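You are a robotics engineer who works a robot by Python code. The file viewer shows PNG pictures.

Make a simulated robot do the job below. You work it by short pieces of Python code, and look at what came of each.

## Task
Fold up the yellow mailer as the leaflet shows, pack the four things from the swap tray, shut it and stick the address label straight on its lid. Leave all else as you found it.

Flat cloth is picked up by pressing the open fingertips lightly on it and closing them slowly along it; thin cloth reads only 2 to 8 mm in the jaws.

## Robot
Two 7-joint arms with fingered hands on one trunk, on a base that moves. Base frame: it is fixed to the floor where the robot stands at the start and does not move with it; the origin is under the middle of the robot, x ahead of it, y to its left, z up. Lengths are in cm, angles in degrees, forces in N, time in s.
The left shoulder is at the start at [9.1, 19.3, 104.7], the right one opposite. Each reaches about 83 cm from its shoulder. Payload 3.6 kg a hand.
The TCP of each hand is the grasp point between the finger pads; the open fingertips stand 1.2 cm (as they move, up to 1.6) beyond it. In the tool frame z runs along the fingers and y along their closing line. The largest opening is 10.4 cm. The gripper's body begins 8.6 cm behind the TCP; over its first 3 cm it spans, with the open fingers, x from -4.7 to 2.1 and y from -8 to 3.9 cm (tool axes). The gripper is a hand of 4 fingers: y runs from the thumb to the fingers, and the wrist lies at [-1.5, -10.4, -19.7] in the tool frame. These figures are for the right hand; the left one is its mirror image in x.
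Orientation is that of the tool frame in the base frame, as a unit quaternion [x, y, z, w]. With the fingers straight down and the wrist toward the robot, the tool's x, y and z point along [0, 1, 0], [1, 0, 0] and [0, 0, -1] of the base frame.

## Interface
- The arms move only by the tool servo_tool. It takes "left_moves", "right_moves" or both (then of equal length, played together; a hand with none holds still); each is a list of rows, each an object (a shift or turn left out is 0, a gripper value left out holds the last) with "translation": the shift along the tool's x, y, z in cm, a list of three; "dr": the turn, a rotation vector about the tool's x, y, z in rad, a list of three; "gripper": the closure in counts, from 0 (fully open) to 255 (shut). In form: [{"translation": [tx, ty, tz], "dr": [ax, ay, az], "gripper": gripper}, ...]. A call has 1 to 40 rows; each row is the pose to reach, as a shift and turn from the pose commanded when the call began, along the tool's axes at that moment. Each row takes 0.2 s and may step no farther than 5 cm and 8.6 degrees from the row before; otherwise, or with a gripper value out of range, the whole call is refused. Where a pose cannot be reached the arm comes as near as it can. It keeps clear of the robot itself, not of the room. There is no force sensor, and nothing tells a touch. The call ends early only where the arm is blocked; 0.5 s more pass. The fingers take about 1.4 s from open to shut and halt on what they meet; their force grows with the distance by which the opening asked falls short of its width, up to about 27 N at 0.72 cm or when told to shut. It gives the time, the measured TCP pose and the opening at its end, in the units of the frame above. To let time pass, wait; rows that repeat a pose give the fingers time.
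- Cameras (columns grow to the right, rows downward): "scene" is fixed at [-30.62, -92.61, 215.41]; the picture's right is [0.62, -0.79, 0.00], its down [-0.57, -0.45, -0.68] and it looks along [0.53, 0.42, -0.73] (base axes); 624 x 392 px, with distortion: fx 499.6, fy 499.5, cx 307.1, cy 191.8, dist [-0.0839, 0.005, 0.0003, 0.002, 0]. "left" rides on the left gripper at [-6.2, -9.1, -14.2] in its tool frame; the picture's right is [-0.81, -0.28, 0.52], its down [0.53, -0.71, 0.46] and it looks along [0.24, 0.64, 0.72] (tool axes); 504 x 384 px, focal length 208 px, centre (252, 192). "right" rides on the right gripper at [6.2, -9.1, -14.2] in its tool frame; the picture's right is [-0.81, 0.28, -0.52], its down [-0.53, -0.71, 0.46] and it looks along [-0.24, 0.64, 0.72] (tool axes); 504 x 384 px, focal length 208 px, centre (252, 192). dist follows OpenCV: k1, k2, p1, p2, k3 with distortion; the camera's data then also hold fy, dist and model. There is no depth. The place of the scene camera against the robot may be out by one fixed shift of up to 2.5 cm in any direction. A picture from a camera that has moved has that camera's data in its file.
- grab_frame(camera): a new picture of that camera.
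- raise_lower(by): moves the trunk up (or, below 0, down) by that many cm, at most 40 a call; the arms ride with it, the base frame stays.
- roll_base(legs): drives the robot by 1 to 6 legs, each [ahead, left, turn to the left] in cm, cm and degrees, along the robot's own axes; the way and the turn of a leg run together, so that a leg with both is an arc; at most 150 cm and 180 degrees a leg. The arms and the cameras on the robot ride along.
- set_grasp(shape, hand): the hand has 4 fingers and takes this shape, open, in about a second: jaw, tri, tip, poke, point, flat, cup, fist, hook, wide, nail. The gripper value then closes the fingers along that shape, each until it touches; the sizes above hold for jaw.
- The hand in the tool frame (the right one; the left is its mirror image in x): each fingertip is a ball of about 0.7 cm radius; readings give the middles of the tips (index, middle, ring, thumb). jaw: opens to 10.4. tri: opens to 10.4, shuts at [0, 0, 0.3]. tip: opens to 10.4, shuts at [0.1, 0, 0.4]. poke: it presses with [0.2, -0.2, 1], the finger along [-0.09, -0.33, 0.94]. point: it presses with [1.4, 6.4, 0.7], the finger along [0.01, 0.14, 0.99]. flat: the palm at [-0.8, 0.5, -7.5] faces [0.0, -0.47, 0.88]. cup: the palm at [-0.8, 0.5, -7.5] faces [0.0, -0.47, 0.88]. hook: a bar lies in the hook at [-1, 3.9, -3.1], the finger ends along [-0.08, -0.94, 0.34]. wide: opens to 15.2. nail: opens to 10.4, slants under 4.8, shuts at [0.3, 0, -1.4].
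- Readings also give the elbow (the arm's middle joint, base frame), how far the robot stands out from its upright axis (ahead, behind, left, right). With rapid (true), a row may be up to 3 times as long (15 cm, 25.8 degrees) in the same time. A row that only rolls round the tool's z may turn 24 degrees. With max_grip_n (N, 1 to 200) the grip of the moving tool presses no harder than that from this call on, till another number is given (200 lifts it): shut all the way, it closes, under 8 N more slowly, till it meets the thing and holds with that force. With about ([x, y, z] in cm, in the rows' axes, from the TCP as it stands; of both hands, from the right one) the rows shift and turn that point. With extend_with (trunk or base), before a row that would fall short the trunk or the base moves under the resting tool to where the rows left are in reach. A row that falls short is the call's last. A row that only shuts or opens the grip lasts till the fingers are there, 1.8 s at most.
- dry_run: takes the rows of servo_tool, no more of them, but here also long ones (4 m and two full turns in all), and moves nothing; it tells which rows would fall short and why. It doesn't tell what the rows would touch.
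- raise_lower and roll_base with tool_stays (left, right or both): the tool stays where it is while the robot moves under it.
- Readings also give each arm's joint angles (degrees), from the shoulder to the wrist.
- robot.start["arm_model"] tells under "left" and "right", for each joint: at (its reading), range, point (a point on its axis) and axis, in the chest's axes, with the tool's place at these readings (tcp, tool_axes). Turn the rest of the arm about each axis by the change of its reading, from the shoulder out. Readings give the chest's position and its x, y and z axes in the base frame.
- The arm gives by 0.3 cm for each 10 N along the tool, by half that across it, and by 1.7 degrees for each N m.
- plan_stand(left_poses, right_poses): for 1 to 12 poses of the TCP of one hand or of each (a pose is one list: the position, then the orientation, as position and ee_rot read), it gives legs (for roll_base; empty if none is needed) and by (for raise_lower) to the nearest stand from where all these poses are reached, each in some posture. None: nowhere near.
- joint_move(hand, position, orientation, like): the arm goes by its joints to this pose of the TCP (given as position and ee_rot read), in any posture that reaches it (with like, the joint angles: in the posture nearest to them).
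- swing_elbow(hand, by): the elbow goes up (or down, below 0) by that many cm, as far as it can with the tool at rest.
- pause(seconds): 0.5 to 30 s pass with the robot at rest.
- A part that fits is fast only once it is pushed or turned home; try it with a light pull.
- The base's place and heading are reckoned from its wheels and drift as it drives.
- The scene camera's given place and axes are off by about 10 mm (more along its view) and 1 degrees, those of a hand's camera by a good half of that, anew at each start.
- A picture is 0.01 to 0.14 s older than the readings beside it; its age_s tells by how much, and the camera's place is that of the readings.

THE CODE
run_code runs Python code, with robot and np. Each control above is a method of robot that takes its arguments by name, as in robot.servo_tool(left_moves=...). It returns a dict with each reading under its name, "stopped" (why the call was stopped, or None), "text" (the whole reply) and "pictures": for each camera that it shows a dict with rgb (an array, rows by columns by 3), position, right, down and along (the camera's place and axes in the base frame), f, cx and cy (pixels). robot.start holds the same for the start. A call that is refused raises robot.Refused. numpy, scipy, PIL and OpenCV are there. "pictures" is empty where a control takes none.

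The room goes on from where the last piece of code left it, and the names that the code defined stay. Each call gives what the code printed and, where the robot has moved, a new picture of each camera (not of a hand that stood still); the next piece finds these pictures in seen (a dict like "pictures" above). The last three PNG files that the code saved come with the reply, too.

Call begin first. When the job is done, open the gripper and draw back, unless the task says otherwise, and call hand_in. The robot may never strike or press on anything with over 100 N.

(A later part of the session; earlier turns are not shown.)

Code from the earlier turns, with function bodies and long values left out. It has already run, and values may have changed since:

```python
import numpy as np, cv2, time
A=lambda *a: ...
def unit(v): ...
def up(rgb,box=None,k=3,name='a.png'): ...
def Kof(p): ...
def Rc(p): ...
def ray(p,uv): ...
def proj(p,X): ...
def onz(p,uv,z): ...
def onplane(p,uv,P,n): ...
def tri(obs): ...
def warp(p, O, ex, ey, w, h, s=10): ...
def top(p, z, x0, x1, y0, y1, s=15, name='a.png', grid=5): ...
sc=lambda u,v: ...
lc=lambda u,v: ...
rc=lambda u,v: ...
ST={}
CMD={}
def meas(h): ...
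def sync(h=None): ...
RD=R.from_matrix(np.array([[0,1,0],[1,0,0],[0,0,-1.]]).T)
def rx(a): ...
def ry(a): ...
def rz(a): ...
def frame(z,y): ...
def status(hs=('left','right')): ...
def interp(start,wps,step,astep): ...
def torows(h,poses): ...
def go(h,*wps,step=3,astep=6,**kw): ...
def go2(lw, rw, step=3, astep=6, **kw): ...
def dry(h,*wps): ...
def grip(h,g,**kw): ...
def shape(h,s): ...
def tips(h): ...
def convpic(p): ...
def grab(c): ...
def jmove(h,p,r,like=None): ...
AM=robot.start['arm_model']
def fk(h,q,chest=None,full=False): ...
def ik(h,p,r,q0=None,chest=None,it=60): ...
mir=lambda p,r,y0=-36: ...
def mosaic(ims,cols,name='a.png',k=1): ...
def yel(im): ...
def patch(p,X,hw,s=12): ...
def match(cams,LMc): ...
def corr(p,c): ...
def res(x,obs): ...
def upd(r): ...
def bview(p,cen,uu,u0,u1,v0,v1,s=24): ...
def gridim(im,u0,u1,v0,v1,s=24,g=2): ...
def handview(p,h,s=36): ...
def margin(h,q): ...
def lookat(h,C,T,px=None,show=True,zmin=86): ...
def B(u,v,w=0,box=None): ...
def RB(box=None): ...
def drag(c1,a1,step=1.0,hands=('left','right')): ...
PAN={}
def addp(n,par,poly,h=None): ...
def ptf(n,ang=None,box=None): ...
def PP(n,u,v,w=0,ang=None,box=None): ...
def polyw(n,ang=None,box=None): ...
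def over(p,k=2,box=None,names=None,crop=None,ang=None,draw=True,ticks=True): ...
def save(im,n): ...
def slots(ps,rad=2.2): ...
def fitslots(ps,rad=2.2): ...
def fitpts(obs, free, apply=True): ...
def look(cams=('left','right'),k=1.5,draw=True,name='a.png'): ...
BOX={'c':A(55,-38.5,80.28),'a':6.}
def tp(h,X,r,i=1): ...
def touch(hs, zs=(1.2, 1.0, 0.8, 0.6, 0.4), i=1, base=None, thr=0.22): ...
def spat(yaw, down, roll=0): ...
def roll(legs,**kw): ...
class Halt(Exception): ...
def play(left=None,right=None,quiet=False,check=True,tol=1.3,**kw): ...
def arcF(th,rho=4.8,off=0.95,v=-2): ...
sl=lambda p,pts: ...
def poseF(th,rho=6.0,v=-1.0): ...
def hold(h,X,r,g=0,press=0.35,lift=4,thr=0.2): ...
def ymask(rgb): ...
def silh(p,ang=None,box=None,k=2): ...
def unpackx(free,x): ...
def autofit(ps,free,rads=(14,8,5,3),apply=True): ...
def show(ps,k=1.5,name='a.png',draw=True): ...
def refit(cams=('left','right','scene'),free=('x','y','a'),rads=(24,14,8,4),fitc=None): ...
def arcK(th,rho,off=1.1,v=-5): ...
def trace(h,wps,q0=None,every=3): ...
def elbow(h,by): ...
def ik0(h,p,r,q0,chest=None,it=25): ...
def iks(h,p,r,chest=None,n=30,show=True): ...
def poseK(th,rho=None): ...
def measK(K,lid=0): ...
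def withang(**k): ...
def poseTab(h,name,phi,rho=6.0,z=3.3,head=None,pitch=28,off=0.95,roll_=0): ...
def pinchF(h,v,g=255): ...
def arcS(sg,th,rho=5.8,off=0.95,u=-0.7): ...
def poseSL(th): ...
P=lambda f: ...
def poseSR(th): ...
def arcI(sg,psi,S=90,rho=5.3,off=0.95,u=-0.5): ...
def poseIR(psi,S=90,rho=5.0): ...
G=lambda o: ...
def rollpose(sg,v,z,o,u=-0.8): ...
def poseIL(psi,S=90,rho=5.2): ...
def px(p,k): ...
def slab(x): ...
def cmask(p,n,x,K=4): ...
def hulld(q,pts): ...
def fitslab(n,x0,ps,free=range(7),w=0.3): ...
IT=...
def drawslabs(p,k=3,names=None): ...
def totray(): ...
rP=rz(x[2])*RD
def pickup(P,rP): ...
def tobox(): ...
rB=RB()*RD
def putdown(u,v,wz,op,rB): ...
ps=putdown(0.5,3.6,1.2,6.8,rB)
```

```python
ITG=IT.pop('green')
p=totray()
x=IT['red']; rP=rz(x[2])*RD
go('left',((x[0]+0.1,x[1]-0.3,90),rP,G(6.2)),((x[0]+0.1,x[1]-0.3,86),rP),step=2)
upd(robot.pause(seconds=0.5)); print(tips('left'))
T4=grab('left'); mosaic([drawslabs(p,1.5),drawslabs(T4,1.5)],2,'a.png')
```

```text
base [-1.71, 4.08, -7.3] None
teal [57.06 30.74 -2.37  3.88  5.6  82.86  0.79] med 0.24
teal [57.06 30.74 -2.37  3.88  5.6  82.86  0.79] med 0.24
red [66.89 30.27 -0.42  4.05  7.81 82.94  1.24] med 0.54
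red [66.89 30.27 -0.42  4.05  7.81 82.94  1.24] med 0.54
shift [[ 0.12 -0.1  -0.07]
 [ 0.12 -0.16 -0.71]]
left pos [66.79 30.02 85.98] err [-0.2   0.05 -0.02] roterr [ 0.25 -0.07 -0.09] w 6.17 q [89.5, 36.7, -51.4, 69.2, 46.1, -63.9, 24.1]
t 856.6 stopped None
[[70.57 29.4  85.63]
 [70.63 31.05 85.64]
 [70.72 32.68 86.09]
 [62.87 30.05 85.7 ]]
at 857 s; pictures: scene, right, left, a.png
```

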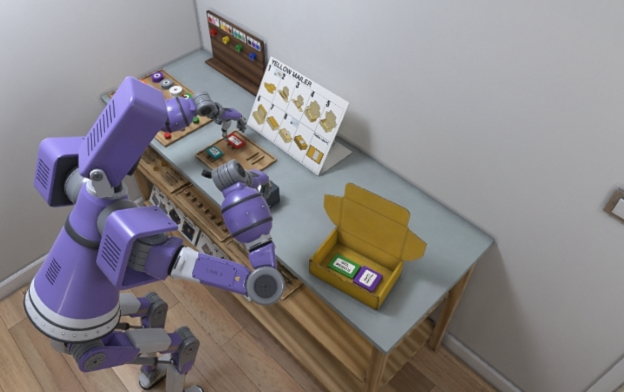

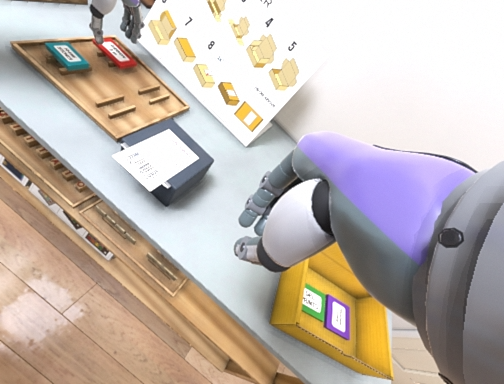

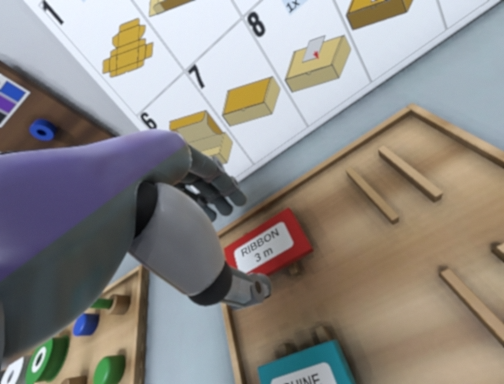

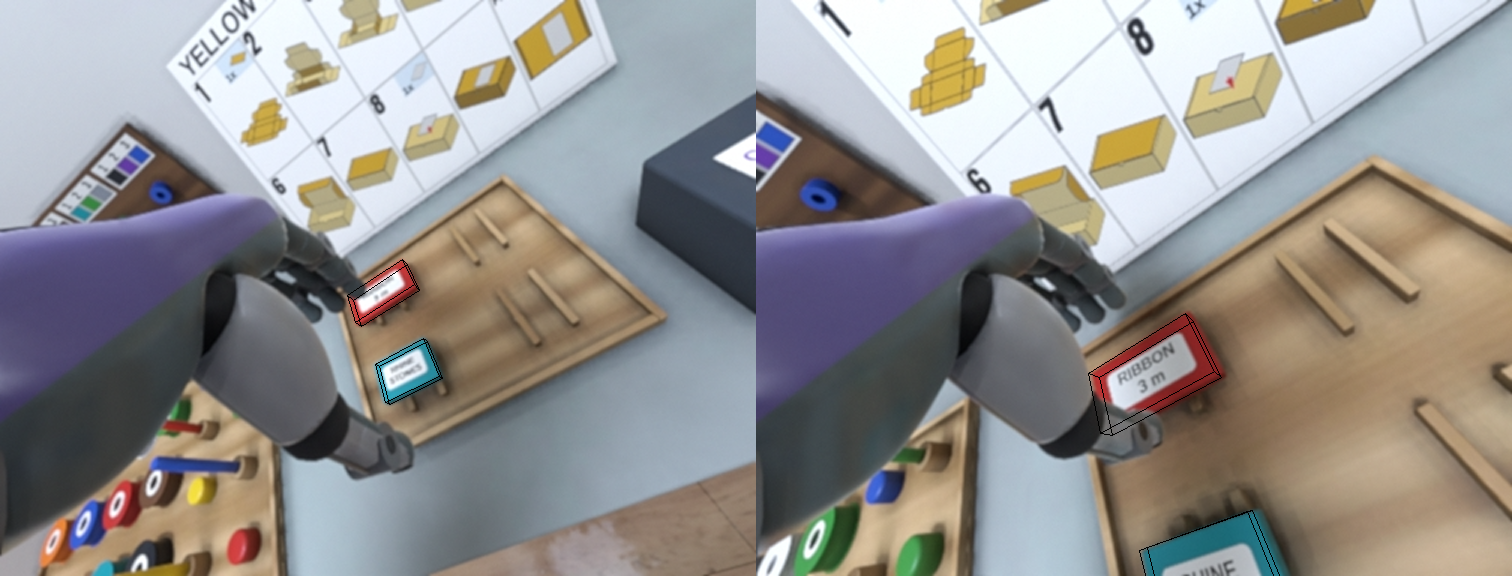

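```python
pickup((x[0]+0.25,x[1]-0.35,82.7),rP)
```

```text
left pos [67.04 29.91 82.81] err [-0.1  -0.01  0.11] roterr [ 0.25 -0.07 -0.09] w 6.17 q [87.1, 35.2, -51.7, 66.2, 44.7, -59.9, 23.6]
t 858.2 stopped None
[[70.82 29.31 82.42]
 [70.87 30.96 82.43]
 [70.96 32.59 82.88]
 [63.11 29.96 82.49]]
left pos [67.04 29.93 82.83] err [-0.11  0.01  0.13] roterr [ 0.25 -0.07 -0.09] w 3.83 q [87.1, 35.3, -51.7, 66.2, 44.7, -59.9, 23.6]
t 859.9 stopped None
[[-0.56, 2.56, 0.43], [1.08, 2.59, 0.35], [2.66, 2.55, 0.0], [-0.11, -2.98, 0.27]]
left pos [66.96 29.84 85.84] err [-0.18 -0.08  0.14] roterr [ 0.25 -0.07 -0.09] w 3.78 q [89.0, 36.3, -50.7, 69.1, 45.5, -63.9, 23.9]
t 861.6 stopped None
[[-0.56, 2.56, 0.43], [1.08, 2.59, 0.35], [2.66, 2.55, 0.0], [-0.11, -2.98, 0.27]]
at 862 s; pictures: scene, left, a.png
```

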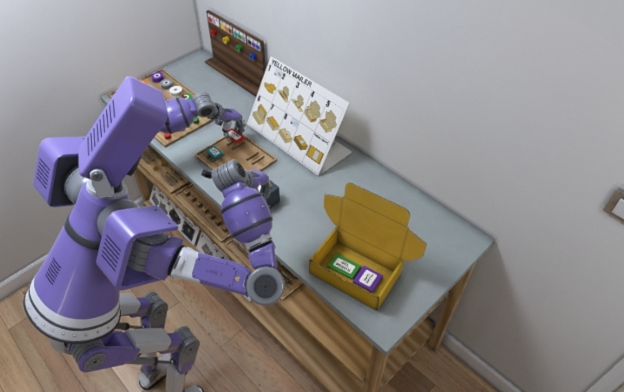

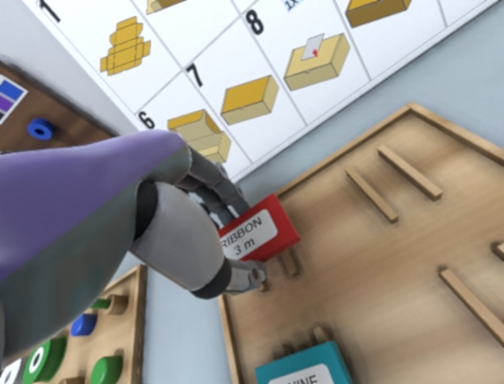

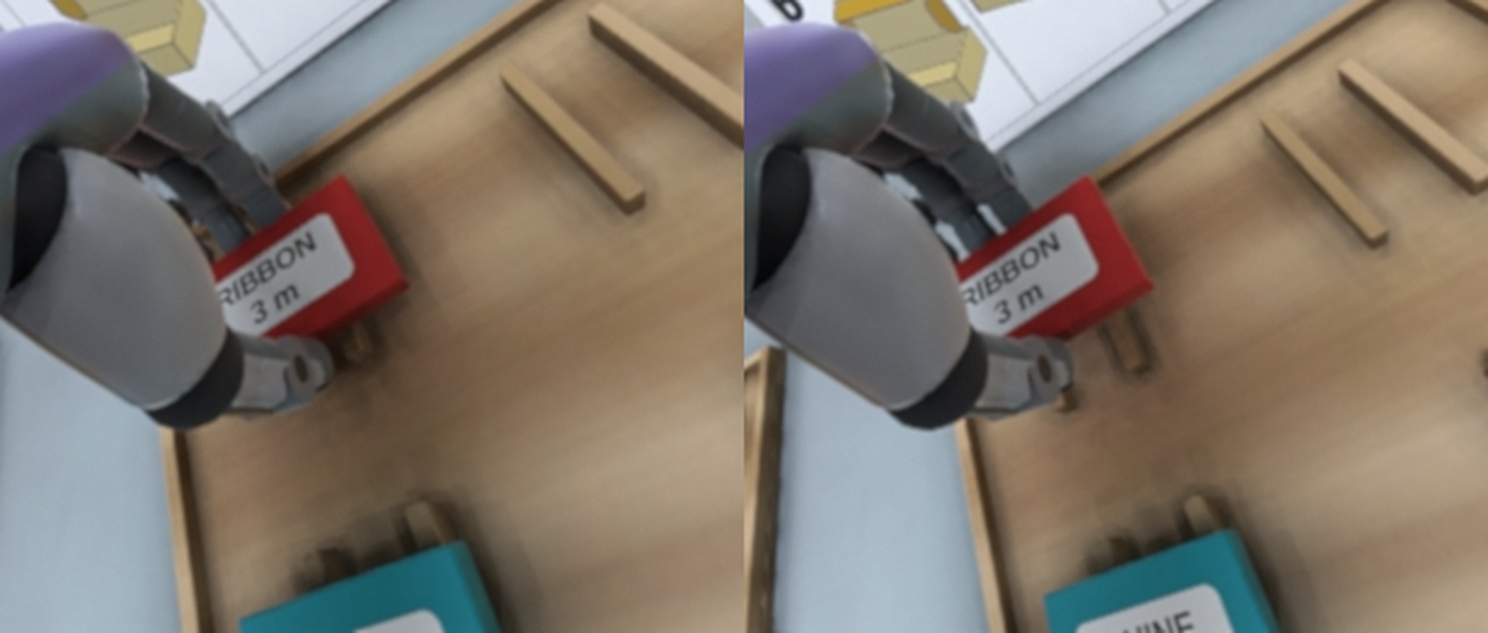

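```python
ps=tobox(); rB=RB()*RD
print('green'); c=B(0.25,4.25); ITG=fitslab('green',(c[0],c[1],BOX['a'],5.73,8.72,81.0,0.7),ps,free=(0,1,2,5),w=0.05); print(RB().inv().apply(A(ITG[0],ITG[1],ITG[5])-BOX['c']))
c=B(0,-4.5); ITP=fitslab('purple',(c[0],c[1],BOX['a'],7.0,6.9,81.05,0.75),ps,free=(0,1,2,5),w=0.05); print(RB().inv().apply(A(ITP[0],ITP[1],ITP[5])-BOX['c']))
go('left',(B(-2,3.9,17),rB),(B(0.45,3.9,12),rB),(B(0.45,3.9,4.5),rB),step=2)
ps=refit(('left','right'),rads=(8,4,3)); show(ps)
```

```text
base [-8.5, -47.76, -8.1] None
{'x': 54.95, 'y': -44.06, 'a': 11.34} n 262 med 0.38 {}
green
green [ 54.5  -40.    12.99   5.73   8.72  81.44   0.7 ] med 0.48
[0.35 4.07 1.17]
purple [ 56.3  -48.23  12.34   7.     6.9   81.51   0.75] med 1.07
[ 0.49 -4.35  1.24]
left pos [ 54.67 -40.26  84.71] err [ 0.04 -0.11 -0.07] roterr [-0.09  0.07 -0.17] w 3.87 q [87.8, 31.1, -67.6, 103.4, 28.7, -90.2, 73.5]
t 873.1 stopped None
{'x': 55.2, 'y': -44.02, 'a': 11.36} n 195 med 0.71 {}
at 873 s; pictures: scene, right, left, a.png
```

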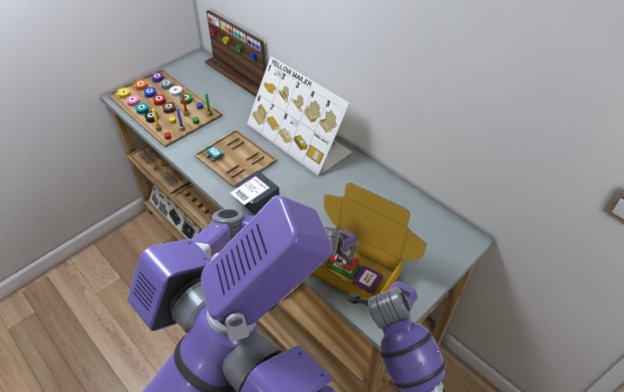

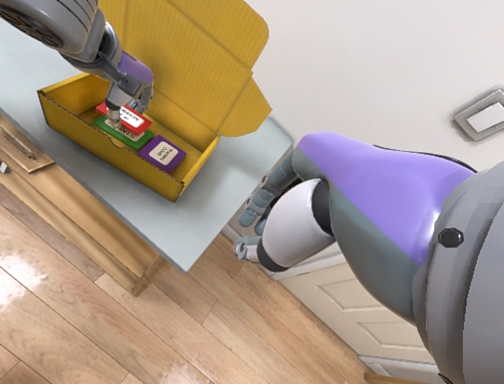

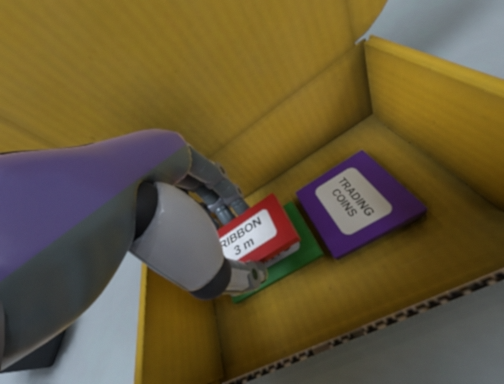

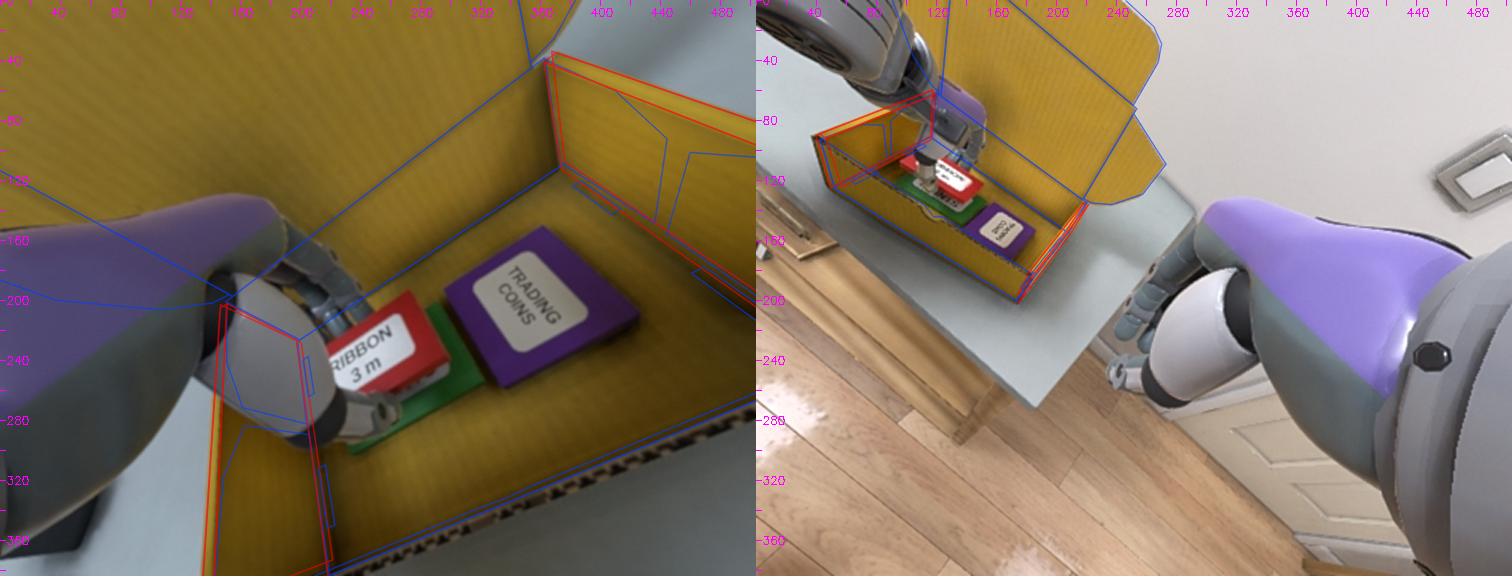

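```python
ps=putdown(0.4,3.8,2.2,5.4,rB); show(ps,name='b.png')
ITR=IT.pop('red')
p=totray()
x=IT['teal']; rP=rz(x[2])*RD
go('left',((x[0]+0.2,x[1]-0.6,90),rP,G(6.0)),((x[0]+0.2,x[1]-0.6,86),rP),step=2)
upd(robot.pause(seconds=0.5)); print(tips('left'))
T4=grab('left'); mosaic([drawslabs(p,1.5),drawslabs(T4,1.5)],2,'a.png')
print([onz(p,px(q,1.5),81.6).round(2) for q in [(413,407),(444,391)]])
```

```text
left touch: tips z [81.92 81.83 82.21 81.94] lag 0.27 arm err [-0.    0.09  0.44]
[[ 57.53 -40.29  81.92]
 [ 57.24 -38.59  81.9 ]
 [ 56.87 -36.98  82.21]
 [ 51.94 -40.64  81.87]]
left pos [ 54.76 -40.2   82.02] err [-0.09  0.01  0.04] roterr [-0.07 -0.09 -0.17] w 5.45 q [85.2, 30.5, -68.5, 101.0, 25.9, -86.9, 73.8]
t 879.3 stopped None
[[-0.61, 3.44, 0.47], [1.11, 3.47, 0.38], [2.74, 3.37, -0.02], [-0.03, -3.43, 0.38]]
left pos [ 51.63 -41.49  97.37] err [-0.04  0.19  0.09] roterr [-0.27  0.22  0.01] w 5.39 q [97.5, 30.4, -58.6, 113.4, 41.2, -104.6, 67.9]
t 882.1 stopped None
{'x': 54.98, 'y': -44.02, 'a': 11.54} n 263 med 0.55 {}
base [-1.11, 4.85, -8.1] None
teal [57.44 30.47 -2.49  3.88  5.6  82.86  0.79] med 0.19
teal [57.44 30.47 -2.49  3.88  5.6  82.86  0.79] med 0.19
shift [[ 0.38 -0.28 -0.12]]
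left pos [57.48 29.91 85.95] err [-0.16  0.04 -0.05] roterr [ 0.16  0.01 -0.13] w 6.02 q [79.7, 54.3, -52.1, 101.0, 46.3, -67.6, 39.0]
t 891.8 stopped None
[[61.03 29.12 85.54]
 [61.23 30.93 85.54]
 [61.35 32.42 85.86]
 [53.73 30.11 85.58]]
[array([54.3 , 31.64, 81.6 ]), array([54.26, 28.43, 81.6 ])]
at 892 s; pictures: scene, right, left, b.png, a.png
```

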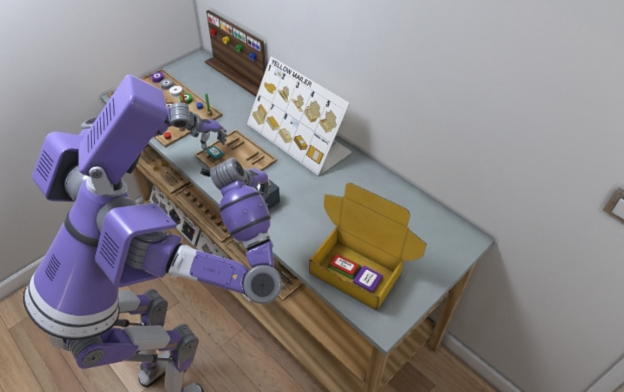

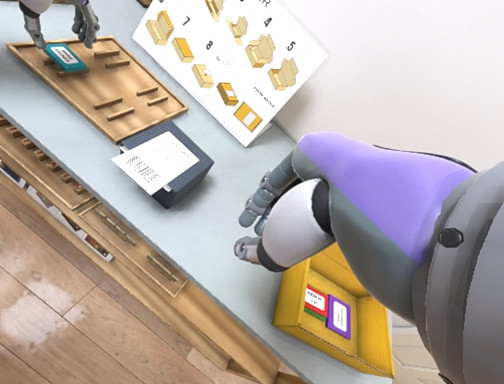

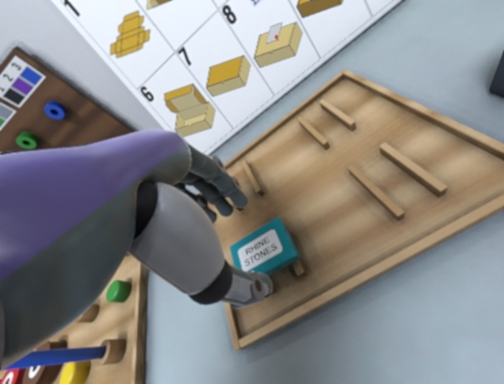

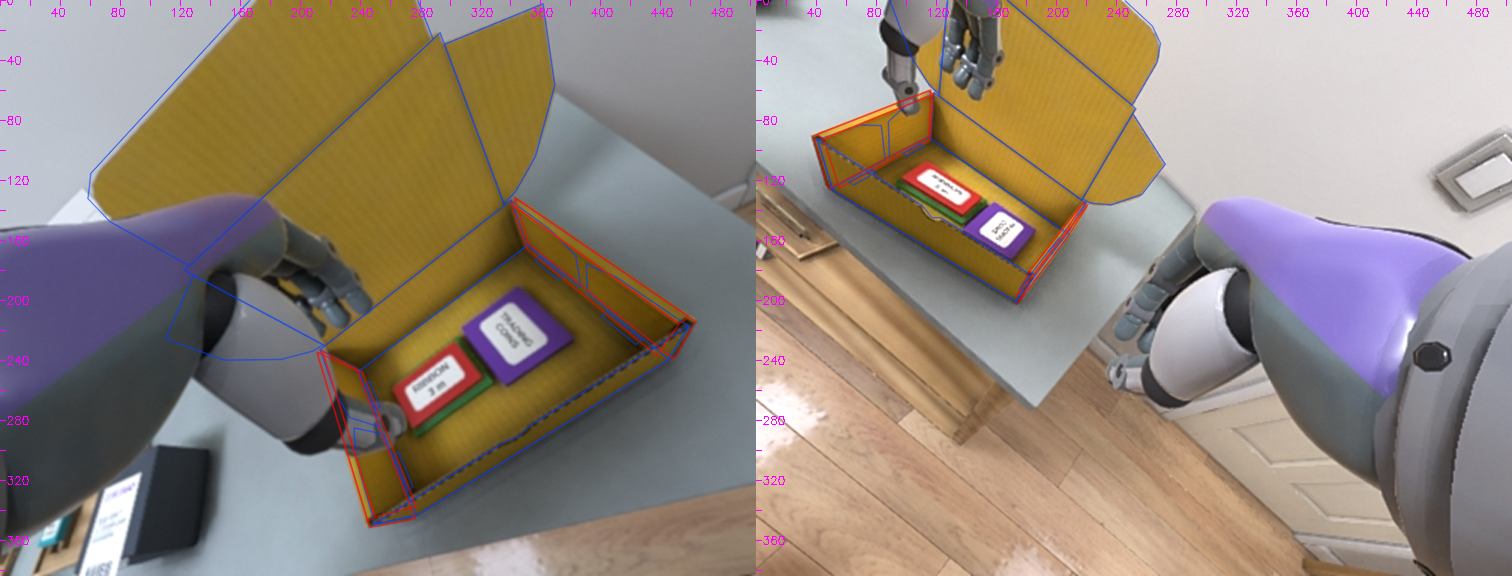

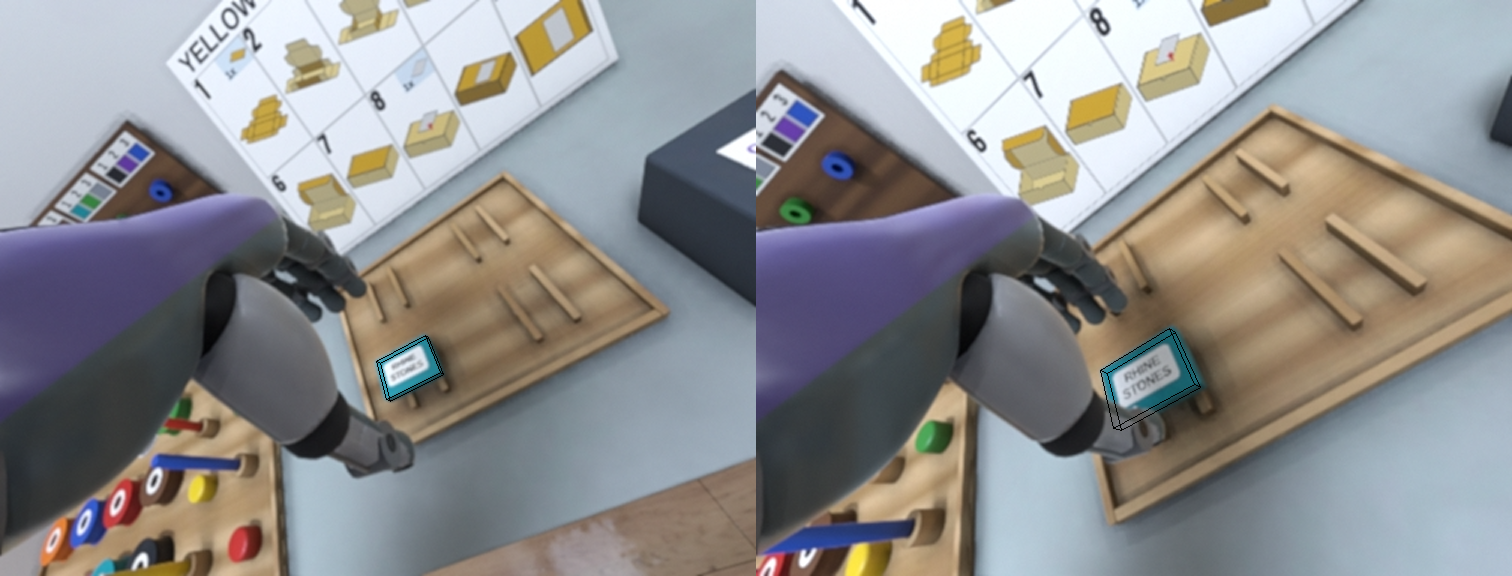

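```python
pickup((x[0]+0.3,x[1]-0.5,82.7),rP)
```

```text
left pos [57.51 30.08 82.75] err [-0.23  0.11  0.05] roterr [ 0.16  0.01 -0.13] w 6.02 q [76.7, 53.2, -52.9, 98.5, 43.6, -63.7, 39.1]
t 893.6 stopped None
[[61.08 29.27 82.32]
 [61.28 31.09 82.32]
 [61.4  32.58 82.64]
 [53.78 30.27 82.36]]
left pos [57.56 30.1  82.79] err [-0.18  0.13  0.09] roterr [ 0.08 -0.08 -0.13] w 3.56 q [76.7, 53.3, -52.8, 98.5, 43.7, -63.6, 39.0]
t 895.5 stopped None
[[-0.55, 2.42, 0.39], [1.13, 2.48, 0.41], [2.86, 2.18, -0.03], [-0.02, -2.74, 0.31]]
left pos [57.67 29.96 85.62] err [-0.07 -0.   -0.08] roterr [ 0.16  0.01 -0.13] w 3.51 q [79.1, 53.8, -51.5, 100.3, 46.0, -67.4, 38.4]
t 897.2 stopped None
[[-0.55, 2.42, 0.39], [1.08, 2.28, 0.4], [2.86, 2.18, -0.03], [-0.02, -2.74, 0.31]]
at 897 s; pictures: scene, left, a.png
```

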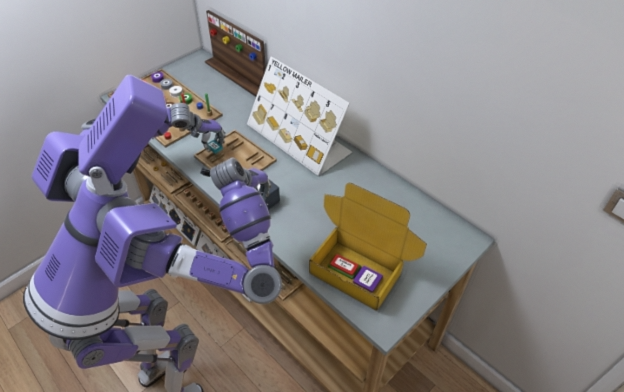

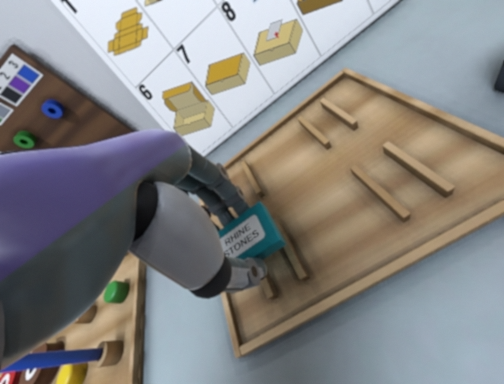

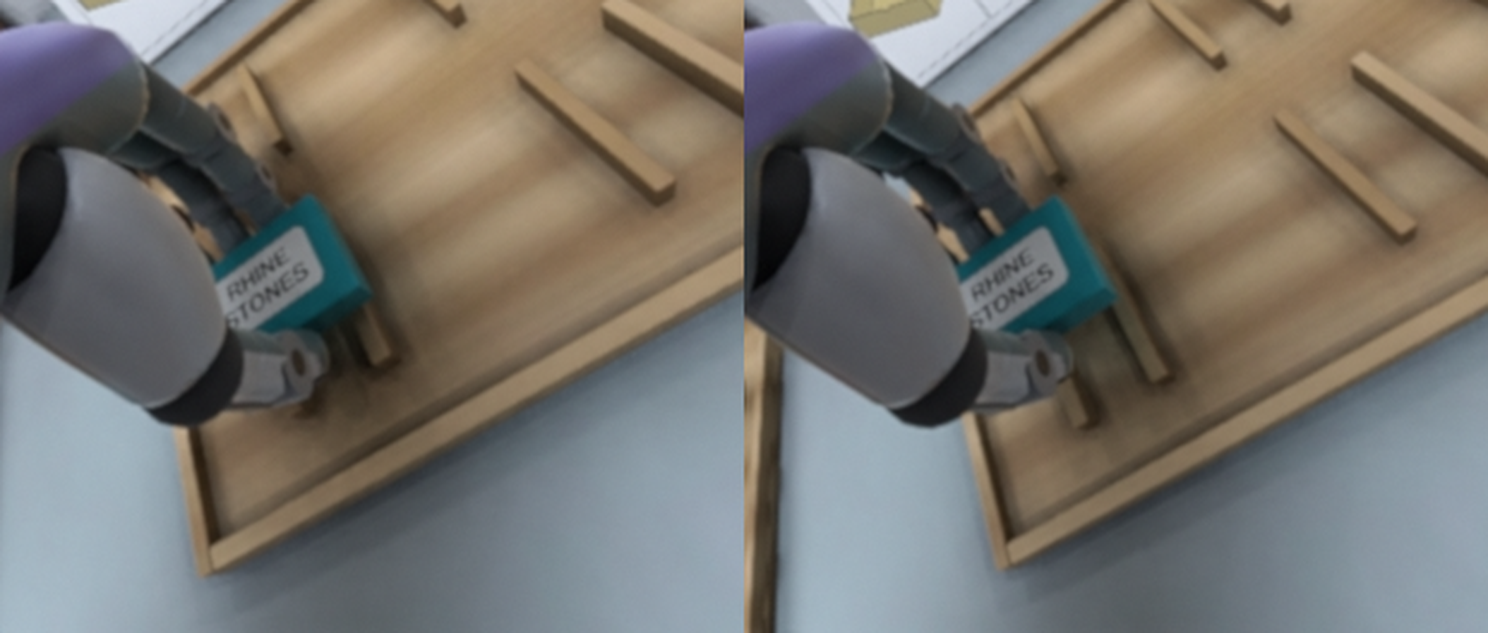

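```python
ps=tobox(); rB=RB()*RD
go('left',(B(-2,0,17),rB),(B(0.4,-4.8,12),rB),(B(0.4,-4.8,4.5),rB),step=2)
ps=refit(('left','right'),rads=(8,4,3)); show(ps,name='b.png')
ps=putdown(0.4,-4.8,2.2,5.1,rB)
```

```text
base [-7.99, -47.15, -8.6] None
{'x': 55.32, 'y': -43.94, 'a': 11.57} n 298 med 0.67 {}
left pos [ 56.66 -48.56  84.62] err [-0.01 -0.   -0.16] roterr [ 0.28 -0.2   0.09] w 3.32 q [94.4, 16.4, -74.8, 90.0, 28.7, -90.7, 79.1]
t 908.6 stopped None
{'x': 55.32, 'y': -44.13, 'a': 11.75} n 194 med 0.47 {}
left touch: tips z [82.26 82.16 82.46 82.28] lag 0.43 arm err [-0.06 -0.03  0.58]
[[ 59.02 -48.82  82.26]
 [ 58.64 -47.25  82.16]
 [ 58.25 -45.64  82.47]
 [ 53.95 -49.21  82.28]]
left pos [ 56.72 -48.67  82.34] err [0.02 0.08 0.16] roterr [ 0.05 -0.32  0.09] w 5.43 q [92.2, 15.7, -75.6, 88.1, 26.4, -88.3, 79.6]
t 914.0 stopped None
[[-0.51, 3.51, 0.46], [1.12, 3.18, 0.4], [2.87, 2.99, 0.01], [0.02, -3.16, 0.3]]
left pos [ 51.55 -41.64  97.29] err [-0.22  0.17  0.01] roterr [ 0.18 -0.14  0.42] w 5.02 q [101.4, 30.9, -63.1, 113.7, 43.4, -103.7, 72.1]
t 917.2 stopped None
{'x': 55.31, 'y': -44.13, 'a': 11.55} n 271 med 0.4 {}
at 917 s; pictures: scene, right, left, b.png, a.png
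```

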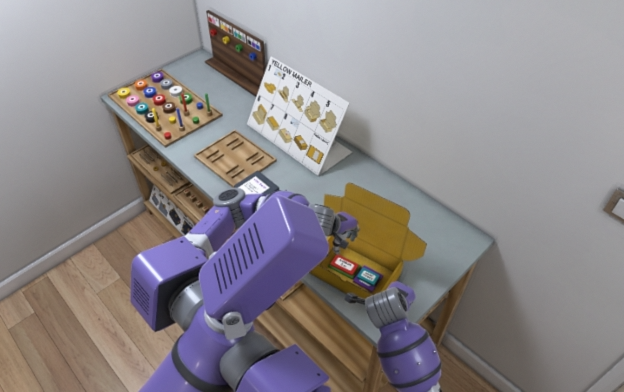

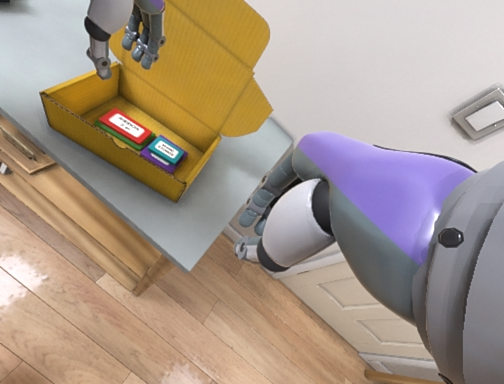

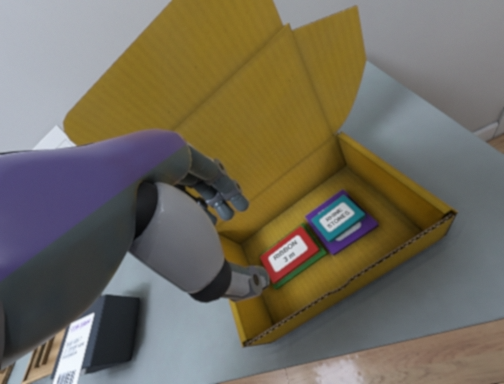

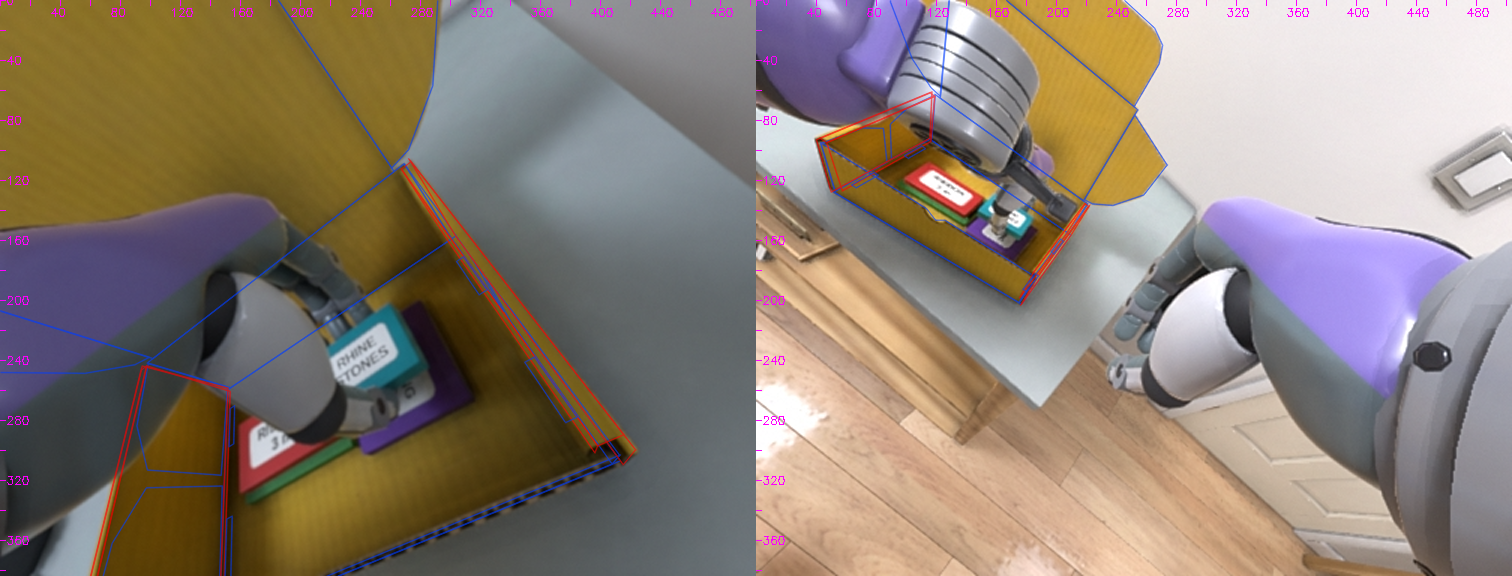

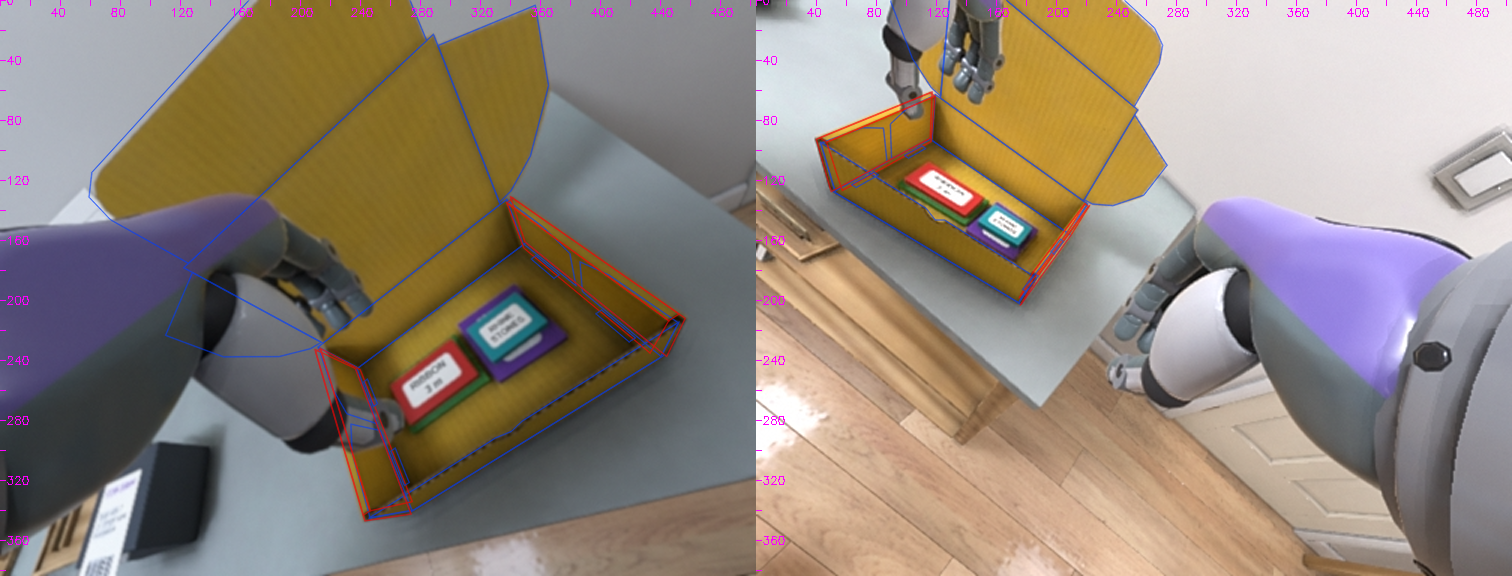

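```python
for n in ['EL','ER','tuck','lid']: print(n,PAN[n][0],np.round(PAN[n][1],2).tolist())
def toB(X): return RB().inv().apply(A(X)-BOX['c'])
for n in ['ER','tuck']: print(n,[toB(PP(n,*q)).round(2).tolist() for q in PAN[n][1]])
print({k:v for k,v in ST.items() if 'chest' in k or 'stands' in k or 'robot' in k})
def hs(h,a,down=0):
    s=1 if h=='right' else -1; c,si=np.cos(np.radians(a)),np.sin(np.radians(a)); cd,sd=np.cos(np.radians(down)),np.sin(np.radians(down))
    return RB()*frame(A(c*cd,s*si*cd,-sd),A(si,-s*c,0))
for pit in (0,15):
    print('A left pitch',pit); iks('left',B(8,-6.5,21.5),RB()*ry(-pit)*RD)
print('A right'); iks('right',B(8,6.5,21.5),RB()*RD)
print('B right start'); iks('right',B(5.6,-14.7,17.8),hs('right',70))
print('B right end'); iks('right',B(0.6,-7.5,17.8),hs('right',55))
print('B left start'); iks('left',B(5.6,14.7,17.8),hs('left',70))
print('B left end'); iks('left',B(0.6,7.5,17.8),hs('left',55))
print(AM['left']['range'])
```

```text
EL lid [[15.15, 11.0, 0.0], [15.4, 12.3, 0.0], [17.3, 14.8, 0.0], [21.7, 17.35, 0.0], [27.0, 17.35, 0.0], [29.2, 11.0, 0.0]]
ER lid [[15.15, -11.0, 0.0], [15.4, -12.3, 0.0], [17.3, -14.8, 0.0], [21.7, -17.35, 0.0], [27.0, -17.35, 0.0], [29.2, -11.0, 0.0]]
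tuck lid [[29.85, -10.5, 0.0], [29.85, 10.5, 0.0], [34.7, 10.5, 0.0], [36.1, 9.9, 0.0], [36.7, 8.5, 0.0], [36.7, -8.5, 0.0], [36.1, -9.9, 0.0], [34.7, -10.5, 0.0]]
lid K [[14.88, -11.0, 0.0], [14.88, 11.0, 0.0], [29.85, 11.0, 0.0], [29.85, -11.0, 0.0]]
ER [[7.91, -11.0, 7.5], [7.92, -12.3, 7.75], [7.99, -14.8, 9.64], [8.15, -17.35, 14.04], [8.34, -17.35, 19.34], [8.42, -11.0, 21.54]]
tuck [[8.44, -10.5, 22.19], [8.44, 10.5, 22.19], [8.61, 10.5, 27.03], [8.66, 9.9, 28.43], [8.69, 8.5, 29.03], [8.69, -8.5, 29.03], [8.66, -9.9, 28.43], [8.61, -10.5, 27.03]]
{'robot x, y, heading': [-7.99, -47.14, -8.6], 'stands out': [60.4, 26.5, 40.1, 52.1], 'chest position': array([  3.4 , -47.75, 115.4 ]), 'chest axes': array([[ 0.87, -0.02, -0.5 ],
       [ 0.02,  1.  ,  0.  ],
       [ 0.5 , -0.01,  0.87]])}
A left pitch 0
  elbow [ 33. -40. 104.] [  94.  -20.  -10.   67.  -20. -101.   26.] margin 3
  elbow [ 34. -37. 105.] [  96.  -13.  -21.   67.   -7. -102.   34.] margin 10
  elbow [ 35. -35. 105.] [  98.   -7.  -30.   67.    3. -103.   40.] margin 12
  elbow [ 36. -32. 107.] [ 102.   -2.  -40.   67.   14. -102.   47.] margin 13
  elbow [ 36. -30. 109.] [106.   2. -49.  67.  24. -99.  53.] margin 16
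  elbow [ 37. -29. 111.] [111.   6. -59.  67.  35. -96.  59.] margin 19
  elbow [ 37. -27. 114.] [117.   8. -70.  67.  45. -92.  64.] margin 23
  elbow [ 37. -27. 117.] [123.  10. -82.  67.  55. -86.  69.] margin 29
  elbow [ 36. -27. 119.] [129.  10. -92.  67.  64. -81.  72.] margin 33
A left pitch 15
  elbow [ 30. -41.  99.] [ 82. -20. -15.  82. -29. -92.  25.] margin 3
  elbow [ 32. -37. 100.] [ 86. -11. -26.  82. -17. -96.  35.] margin 12
  elbow [ 33. -33. 101.] [ 90.  -5. -35.  82.  -7. -98.  43.] margin 17
  elbow [ 35. -31. 103.] [ 95.   1. -45.  82.   3. -98.  51.] margin 17
  elbow [ 36. -28. 106.] [101.   7. -55.  82.  14. -97.  60.] margin 18
  elbow [ 37. -25. 111.] [112.  12. -72.  82.  29. -92.  72.] margin 23
  elbow [ 37. -25. 115.] [121.  14. -85.  82.  39. -87.  80.] margin 28
A right
  elbow [ 32. -55. 106.] [ 98. -22. -25.  59.   2. -93.  22.] margin 1
  elbow [ 33. -57. 107.] [101. -17. -34.  59.  13. -93.  28.] margin 6
  elbow [ 34. -59. 109.] [105. -13. -43.  59.  23. -91.  34.] margin 10
  elbow [ 35. -61. 111.] [110.  -9. -55.  59.  35. -87.  40.] margin 14
  elbow [ 36. -63. 115.] [119.  -4. -72.  59.  52. -80.  48.] margin 19
  elbow [ 35. -63. 120.] [129.  -3. -92.  60.  70. -70.  54.] margin 20
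B right start
  elbow [ 23. -70.  89.] [ 61.   4.   8.  80.  76. -58.  25.] margin 27
  elbow [ 22. -76.  90.] [ 61.  17.  -9.  80.  90. -44.  27.] margin 40
  elbow [ 25. -64.  90.] [  65.   -9.   27.   80. -119.   72. -162.] margin 10
  elbow [ 25. -64.  91.] [ 65. -10.  27.  80.  60. -72.  18.] margin 13
  elbow [ 22. -78.  91.] [ 61.  21. -14.  80.  95. -40.  27.] margin 44
  elbow [ 25. -63.  91.] [ 66. -11.  30.  80.  59. -74.  17.] margin 12
  elbow [ 22. -78.  91.] [ 62.  22. -15.  80.  96. -39.  26.] margin 45
  elbow [ 25. -62.  91.] [ 67. -13.  32.  80.  57. -76.  16.] margin 10
  elbow [ 22. -81.  92.] [ 64.  27. -23.  80. 104. -33.  25.] margin 50
  elbow [ 22. -81.  93.] [  65.   29.  -26.   80.  -72.   31. -157.] margin 15
  elbow [ 23. -82.  93.] [ 65.  30. -28.  80. 111. -29.  22.] margin 53
  elbow [ 23. -85.  97.] [ 73.  39. -47.  80. 138. -20.   6.] margin 26
  elbow [ 25. -88. 104.] [ 92.  46. -79.  80.  28.  17. 133.] margin 39
  elbow [ 26. -88. 107.] [101.  46. -93.  80.  50.  22. 118.] margin 54
  elbow [ 27. -88. 107.] [ 103.   46.  -96.   80. -126.  -23.  -64.] margin 38
  elbow [ 27. -88. 108.] [ 105.   46. -100.   80.   58.   24.  113.] margin 47
B right end
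  elbow [ 14. -66.  84.] [ 41.  -1.  -4. 109.  45. -40.  52.] margin 22
  elbow [ 14. -71.  85.] [ 43.   9. -12. 109.  41. -33.  65.] margin 32
  elbow [ 15. -74.  86.] [ 44.  14. -17. 109.  37. -29.  75.] margin 35
  elbow [ 14. -59.  86.] [ 42. -17.   9. 109.  45. -52.  36.] margin 6
  elbow [ 15. -77.  87.] [ 46.  21. -23. 109.  29. -25.  88.] margin 35
  elbow [ 14. -56.  87.] [  43.  -23.   14.  109. -135.   57. -150.] margin 0
  elbow [ 14. -56.  87.] [ 43. -23.  14. 109.  45. -57.  30.] margin 0
  elbow [ 16. -78.  87.] [ 47.  22. -24. 109.  28. -24.  91.] margin 35
  elbow [ 16. -80.  88.] [ 49.  26. -28. 109.  21. -22. 102.] margin 35
  elbow [ 18. -83.  91.] [ 56.  34. -39. 109.  -0. -20. 132.] margin 35
  elbow [ 20. -86.  95.] [ 64.  41. -52. 109. -19. -22. 159.] margin 13
  elbow [ 25. -89. 105.] [  97.   48.  -95.  109.  -43.  -37. -154.] margin 18
  elbow [ 30. -86. 114.] [ 123.   40. -129.  109.  -45.  -52. -132.] margin 18
B left start
  elbow [ 14. -26.  84.] [ 40.   4.  20. 110.  59. -49.  43.] margin 27
  elbow [ 12. -20.  85.] [ 37.  14.  12. 110.  60. -39.  51.] margin 34
  elbow [ 17. -33.  85.] [  47.  -10.   32.  110. -125.   63. -148.] margin 13
  elbow [ 17. -34.  86.] [ 48. -12.  34. 110.  54. -65.  30.] margin 11
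  elbow [ 12. -17.  86.] [ 36.  21.   7. 110.  59. -32.  58.] margin 34
  elbow [ 18. -35.  87.] [ 50. -15.  38. 110.  52. -68.  28.] margin 8
  elbow [ 11. -12.  88.] [ 35.  32.  -1. 110.  55. -23.  71.] margin 34
  elbow [ 21. -38.  89.] [ 57. -22.  47. 110.  48. -76.  21.] margin 1
  elbow [12. -9. 91.] [ 36.  41.  -9. 110.  42. -15.  92.] margin 34
  elbow [13. -5. 95.] [ 41.  52. -21. 110.  -2. -11. 144.] margin 28
  elbow [13. -3. 97.] [ 44.  57. -28. 110. -26. -12. 172.] margin 0
  elbow [ 15.  -2. 101.] [ 56.  64. -45. 110. 131.  18.  22.] margin 33
  elbow [ 17.  -1. 105.] [ 74.  69. -70. 110. 123.  26.  37.] margin 34
  elbow [ 17.  -1. 106.] [  79.   69.  -75.  110.  -58.  -27. -140.] margin 32
  elbow [ 18.  -0. 108.] [  93.   70.  -92.  110.  -59.  -32. -135.] margin 34
  elbow [ 21.  -1. 113.] [ 119.   67. -124.  110.  -60.  -41. -126.] margin 23
B left end
  elbow [  7. -28.  83.] [ 28.   0.  -3. 126.   3. -33.  88.] margin 18
  elbow [  7. -34.  84.] [ 28. -10.   3. 126.  14. -35.  68.] margin 13
  elbow [  8. -23.  84.] [ 29.  11. -10. 126.  -9. -34. 109.] margin 18
  elbow [  7. -35.  84.] [ 28. -13.   5. 126.  18. -36.  62.] margin 10
  elbow [  8. -22.  84.] [ 30.  14. -12. 126. -12. -35. 114.] margin 18
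  elbow [  7. -36.  84.] [ 28. -15.   6. 126.  19. -37.  59.] margin 8
  elbow [  9. -20.  84.] [ 30.  16. -14. 126. -15. -35. 118.] margin 18
  elbow [  8. -37.  84.] [ 28. -17.   7. 126.  21. -38.  56.] margin 6
  elbow [14. -9. 91.] [ 43.  41. -37. 126. 147.  48. -21.] margin 17
  elbow [15. -8. 92.] [ 46.  44. -41. 126. -34. -50. 163.] margin 9
  elbow [ 23.  -5. 105.] [  90.   56.  -94.  126.  -36.  -69. -166.] margin 6
  elbow [ 27.  -6. 111.] [ 113.   52. -121.  126.  -33.  -77. -153.] margin 18
[[-66.0, 170.0], [-23.0, 147.0], [-147.0, 147.0], [2.0, 144.0], [-164.0, 164.0], [-115.0, 115.0], [-172.0, 172.0]]
at 917 s; pictures: none, as the robot has not moved
```

```python
rA=RB()*RD
go('left',(B(-3,0,26),rA,G(4.5)),(B(-1,-4,34),rA),(B(8.6,-6.5,33),rA),step=3,max_grip_n=200)
rH=hs('right',70)
go('right',(B(-4,-28,22),RB()*rz(45)*ry(-40)*RD,G(5.2)),(B(6,-23,17.8),rH),step=3,max_grip_n=200)
upd(robot.pause(seconds=0.5)); print([toB(t).round(2).tolist() for t in tips('right')])
ps=refit(('left','right','scene'),free=('x','y','a'),rads=(8,4,3),fitc=('left','right')); show(ps)
```

```text
left pos [ 64.81 -48.7  113.17] err [-0.23  0.07 -0.11] roterr [ 0.07  0.09 -0.14] w 4.52 q [134.9, 4.9, -78.0, 54.2, 61.9, -91.2, 58.3]
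t 920.1 stopped None
right pos [ 65.8  -65.49  97.97] err [-0.   -0.03 -0.11] roterr [ 0.06 -0.06 -0.05] w 5.02 q [68.7, 30.7, -19.9, 65.4, 118.0, -43.2, 11.3]
t 925.7 stopped None
[[9.18, -23.78, 18.38], [9.24, -23.86, 16.61], [9.03, -24.1, 14.89], [2.9, -21.59, 17.69]]
{'x': 55.76, 'y': -43.96, 'a': 11.65} n 170 med 0.76 {}
at 926 s; pictures: scene, right, left, a.png
```

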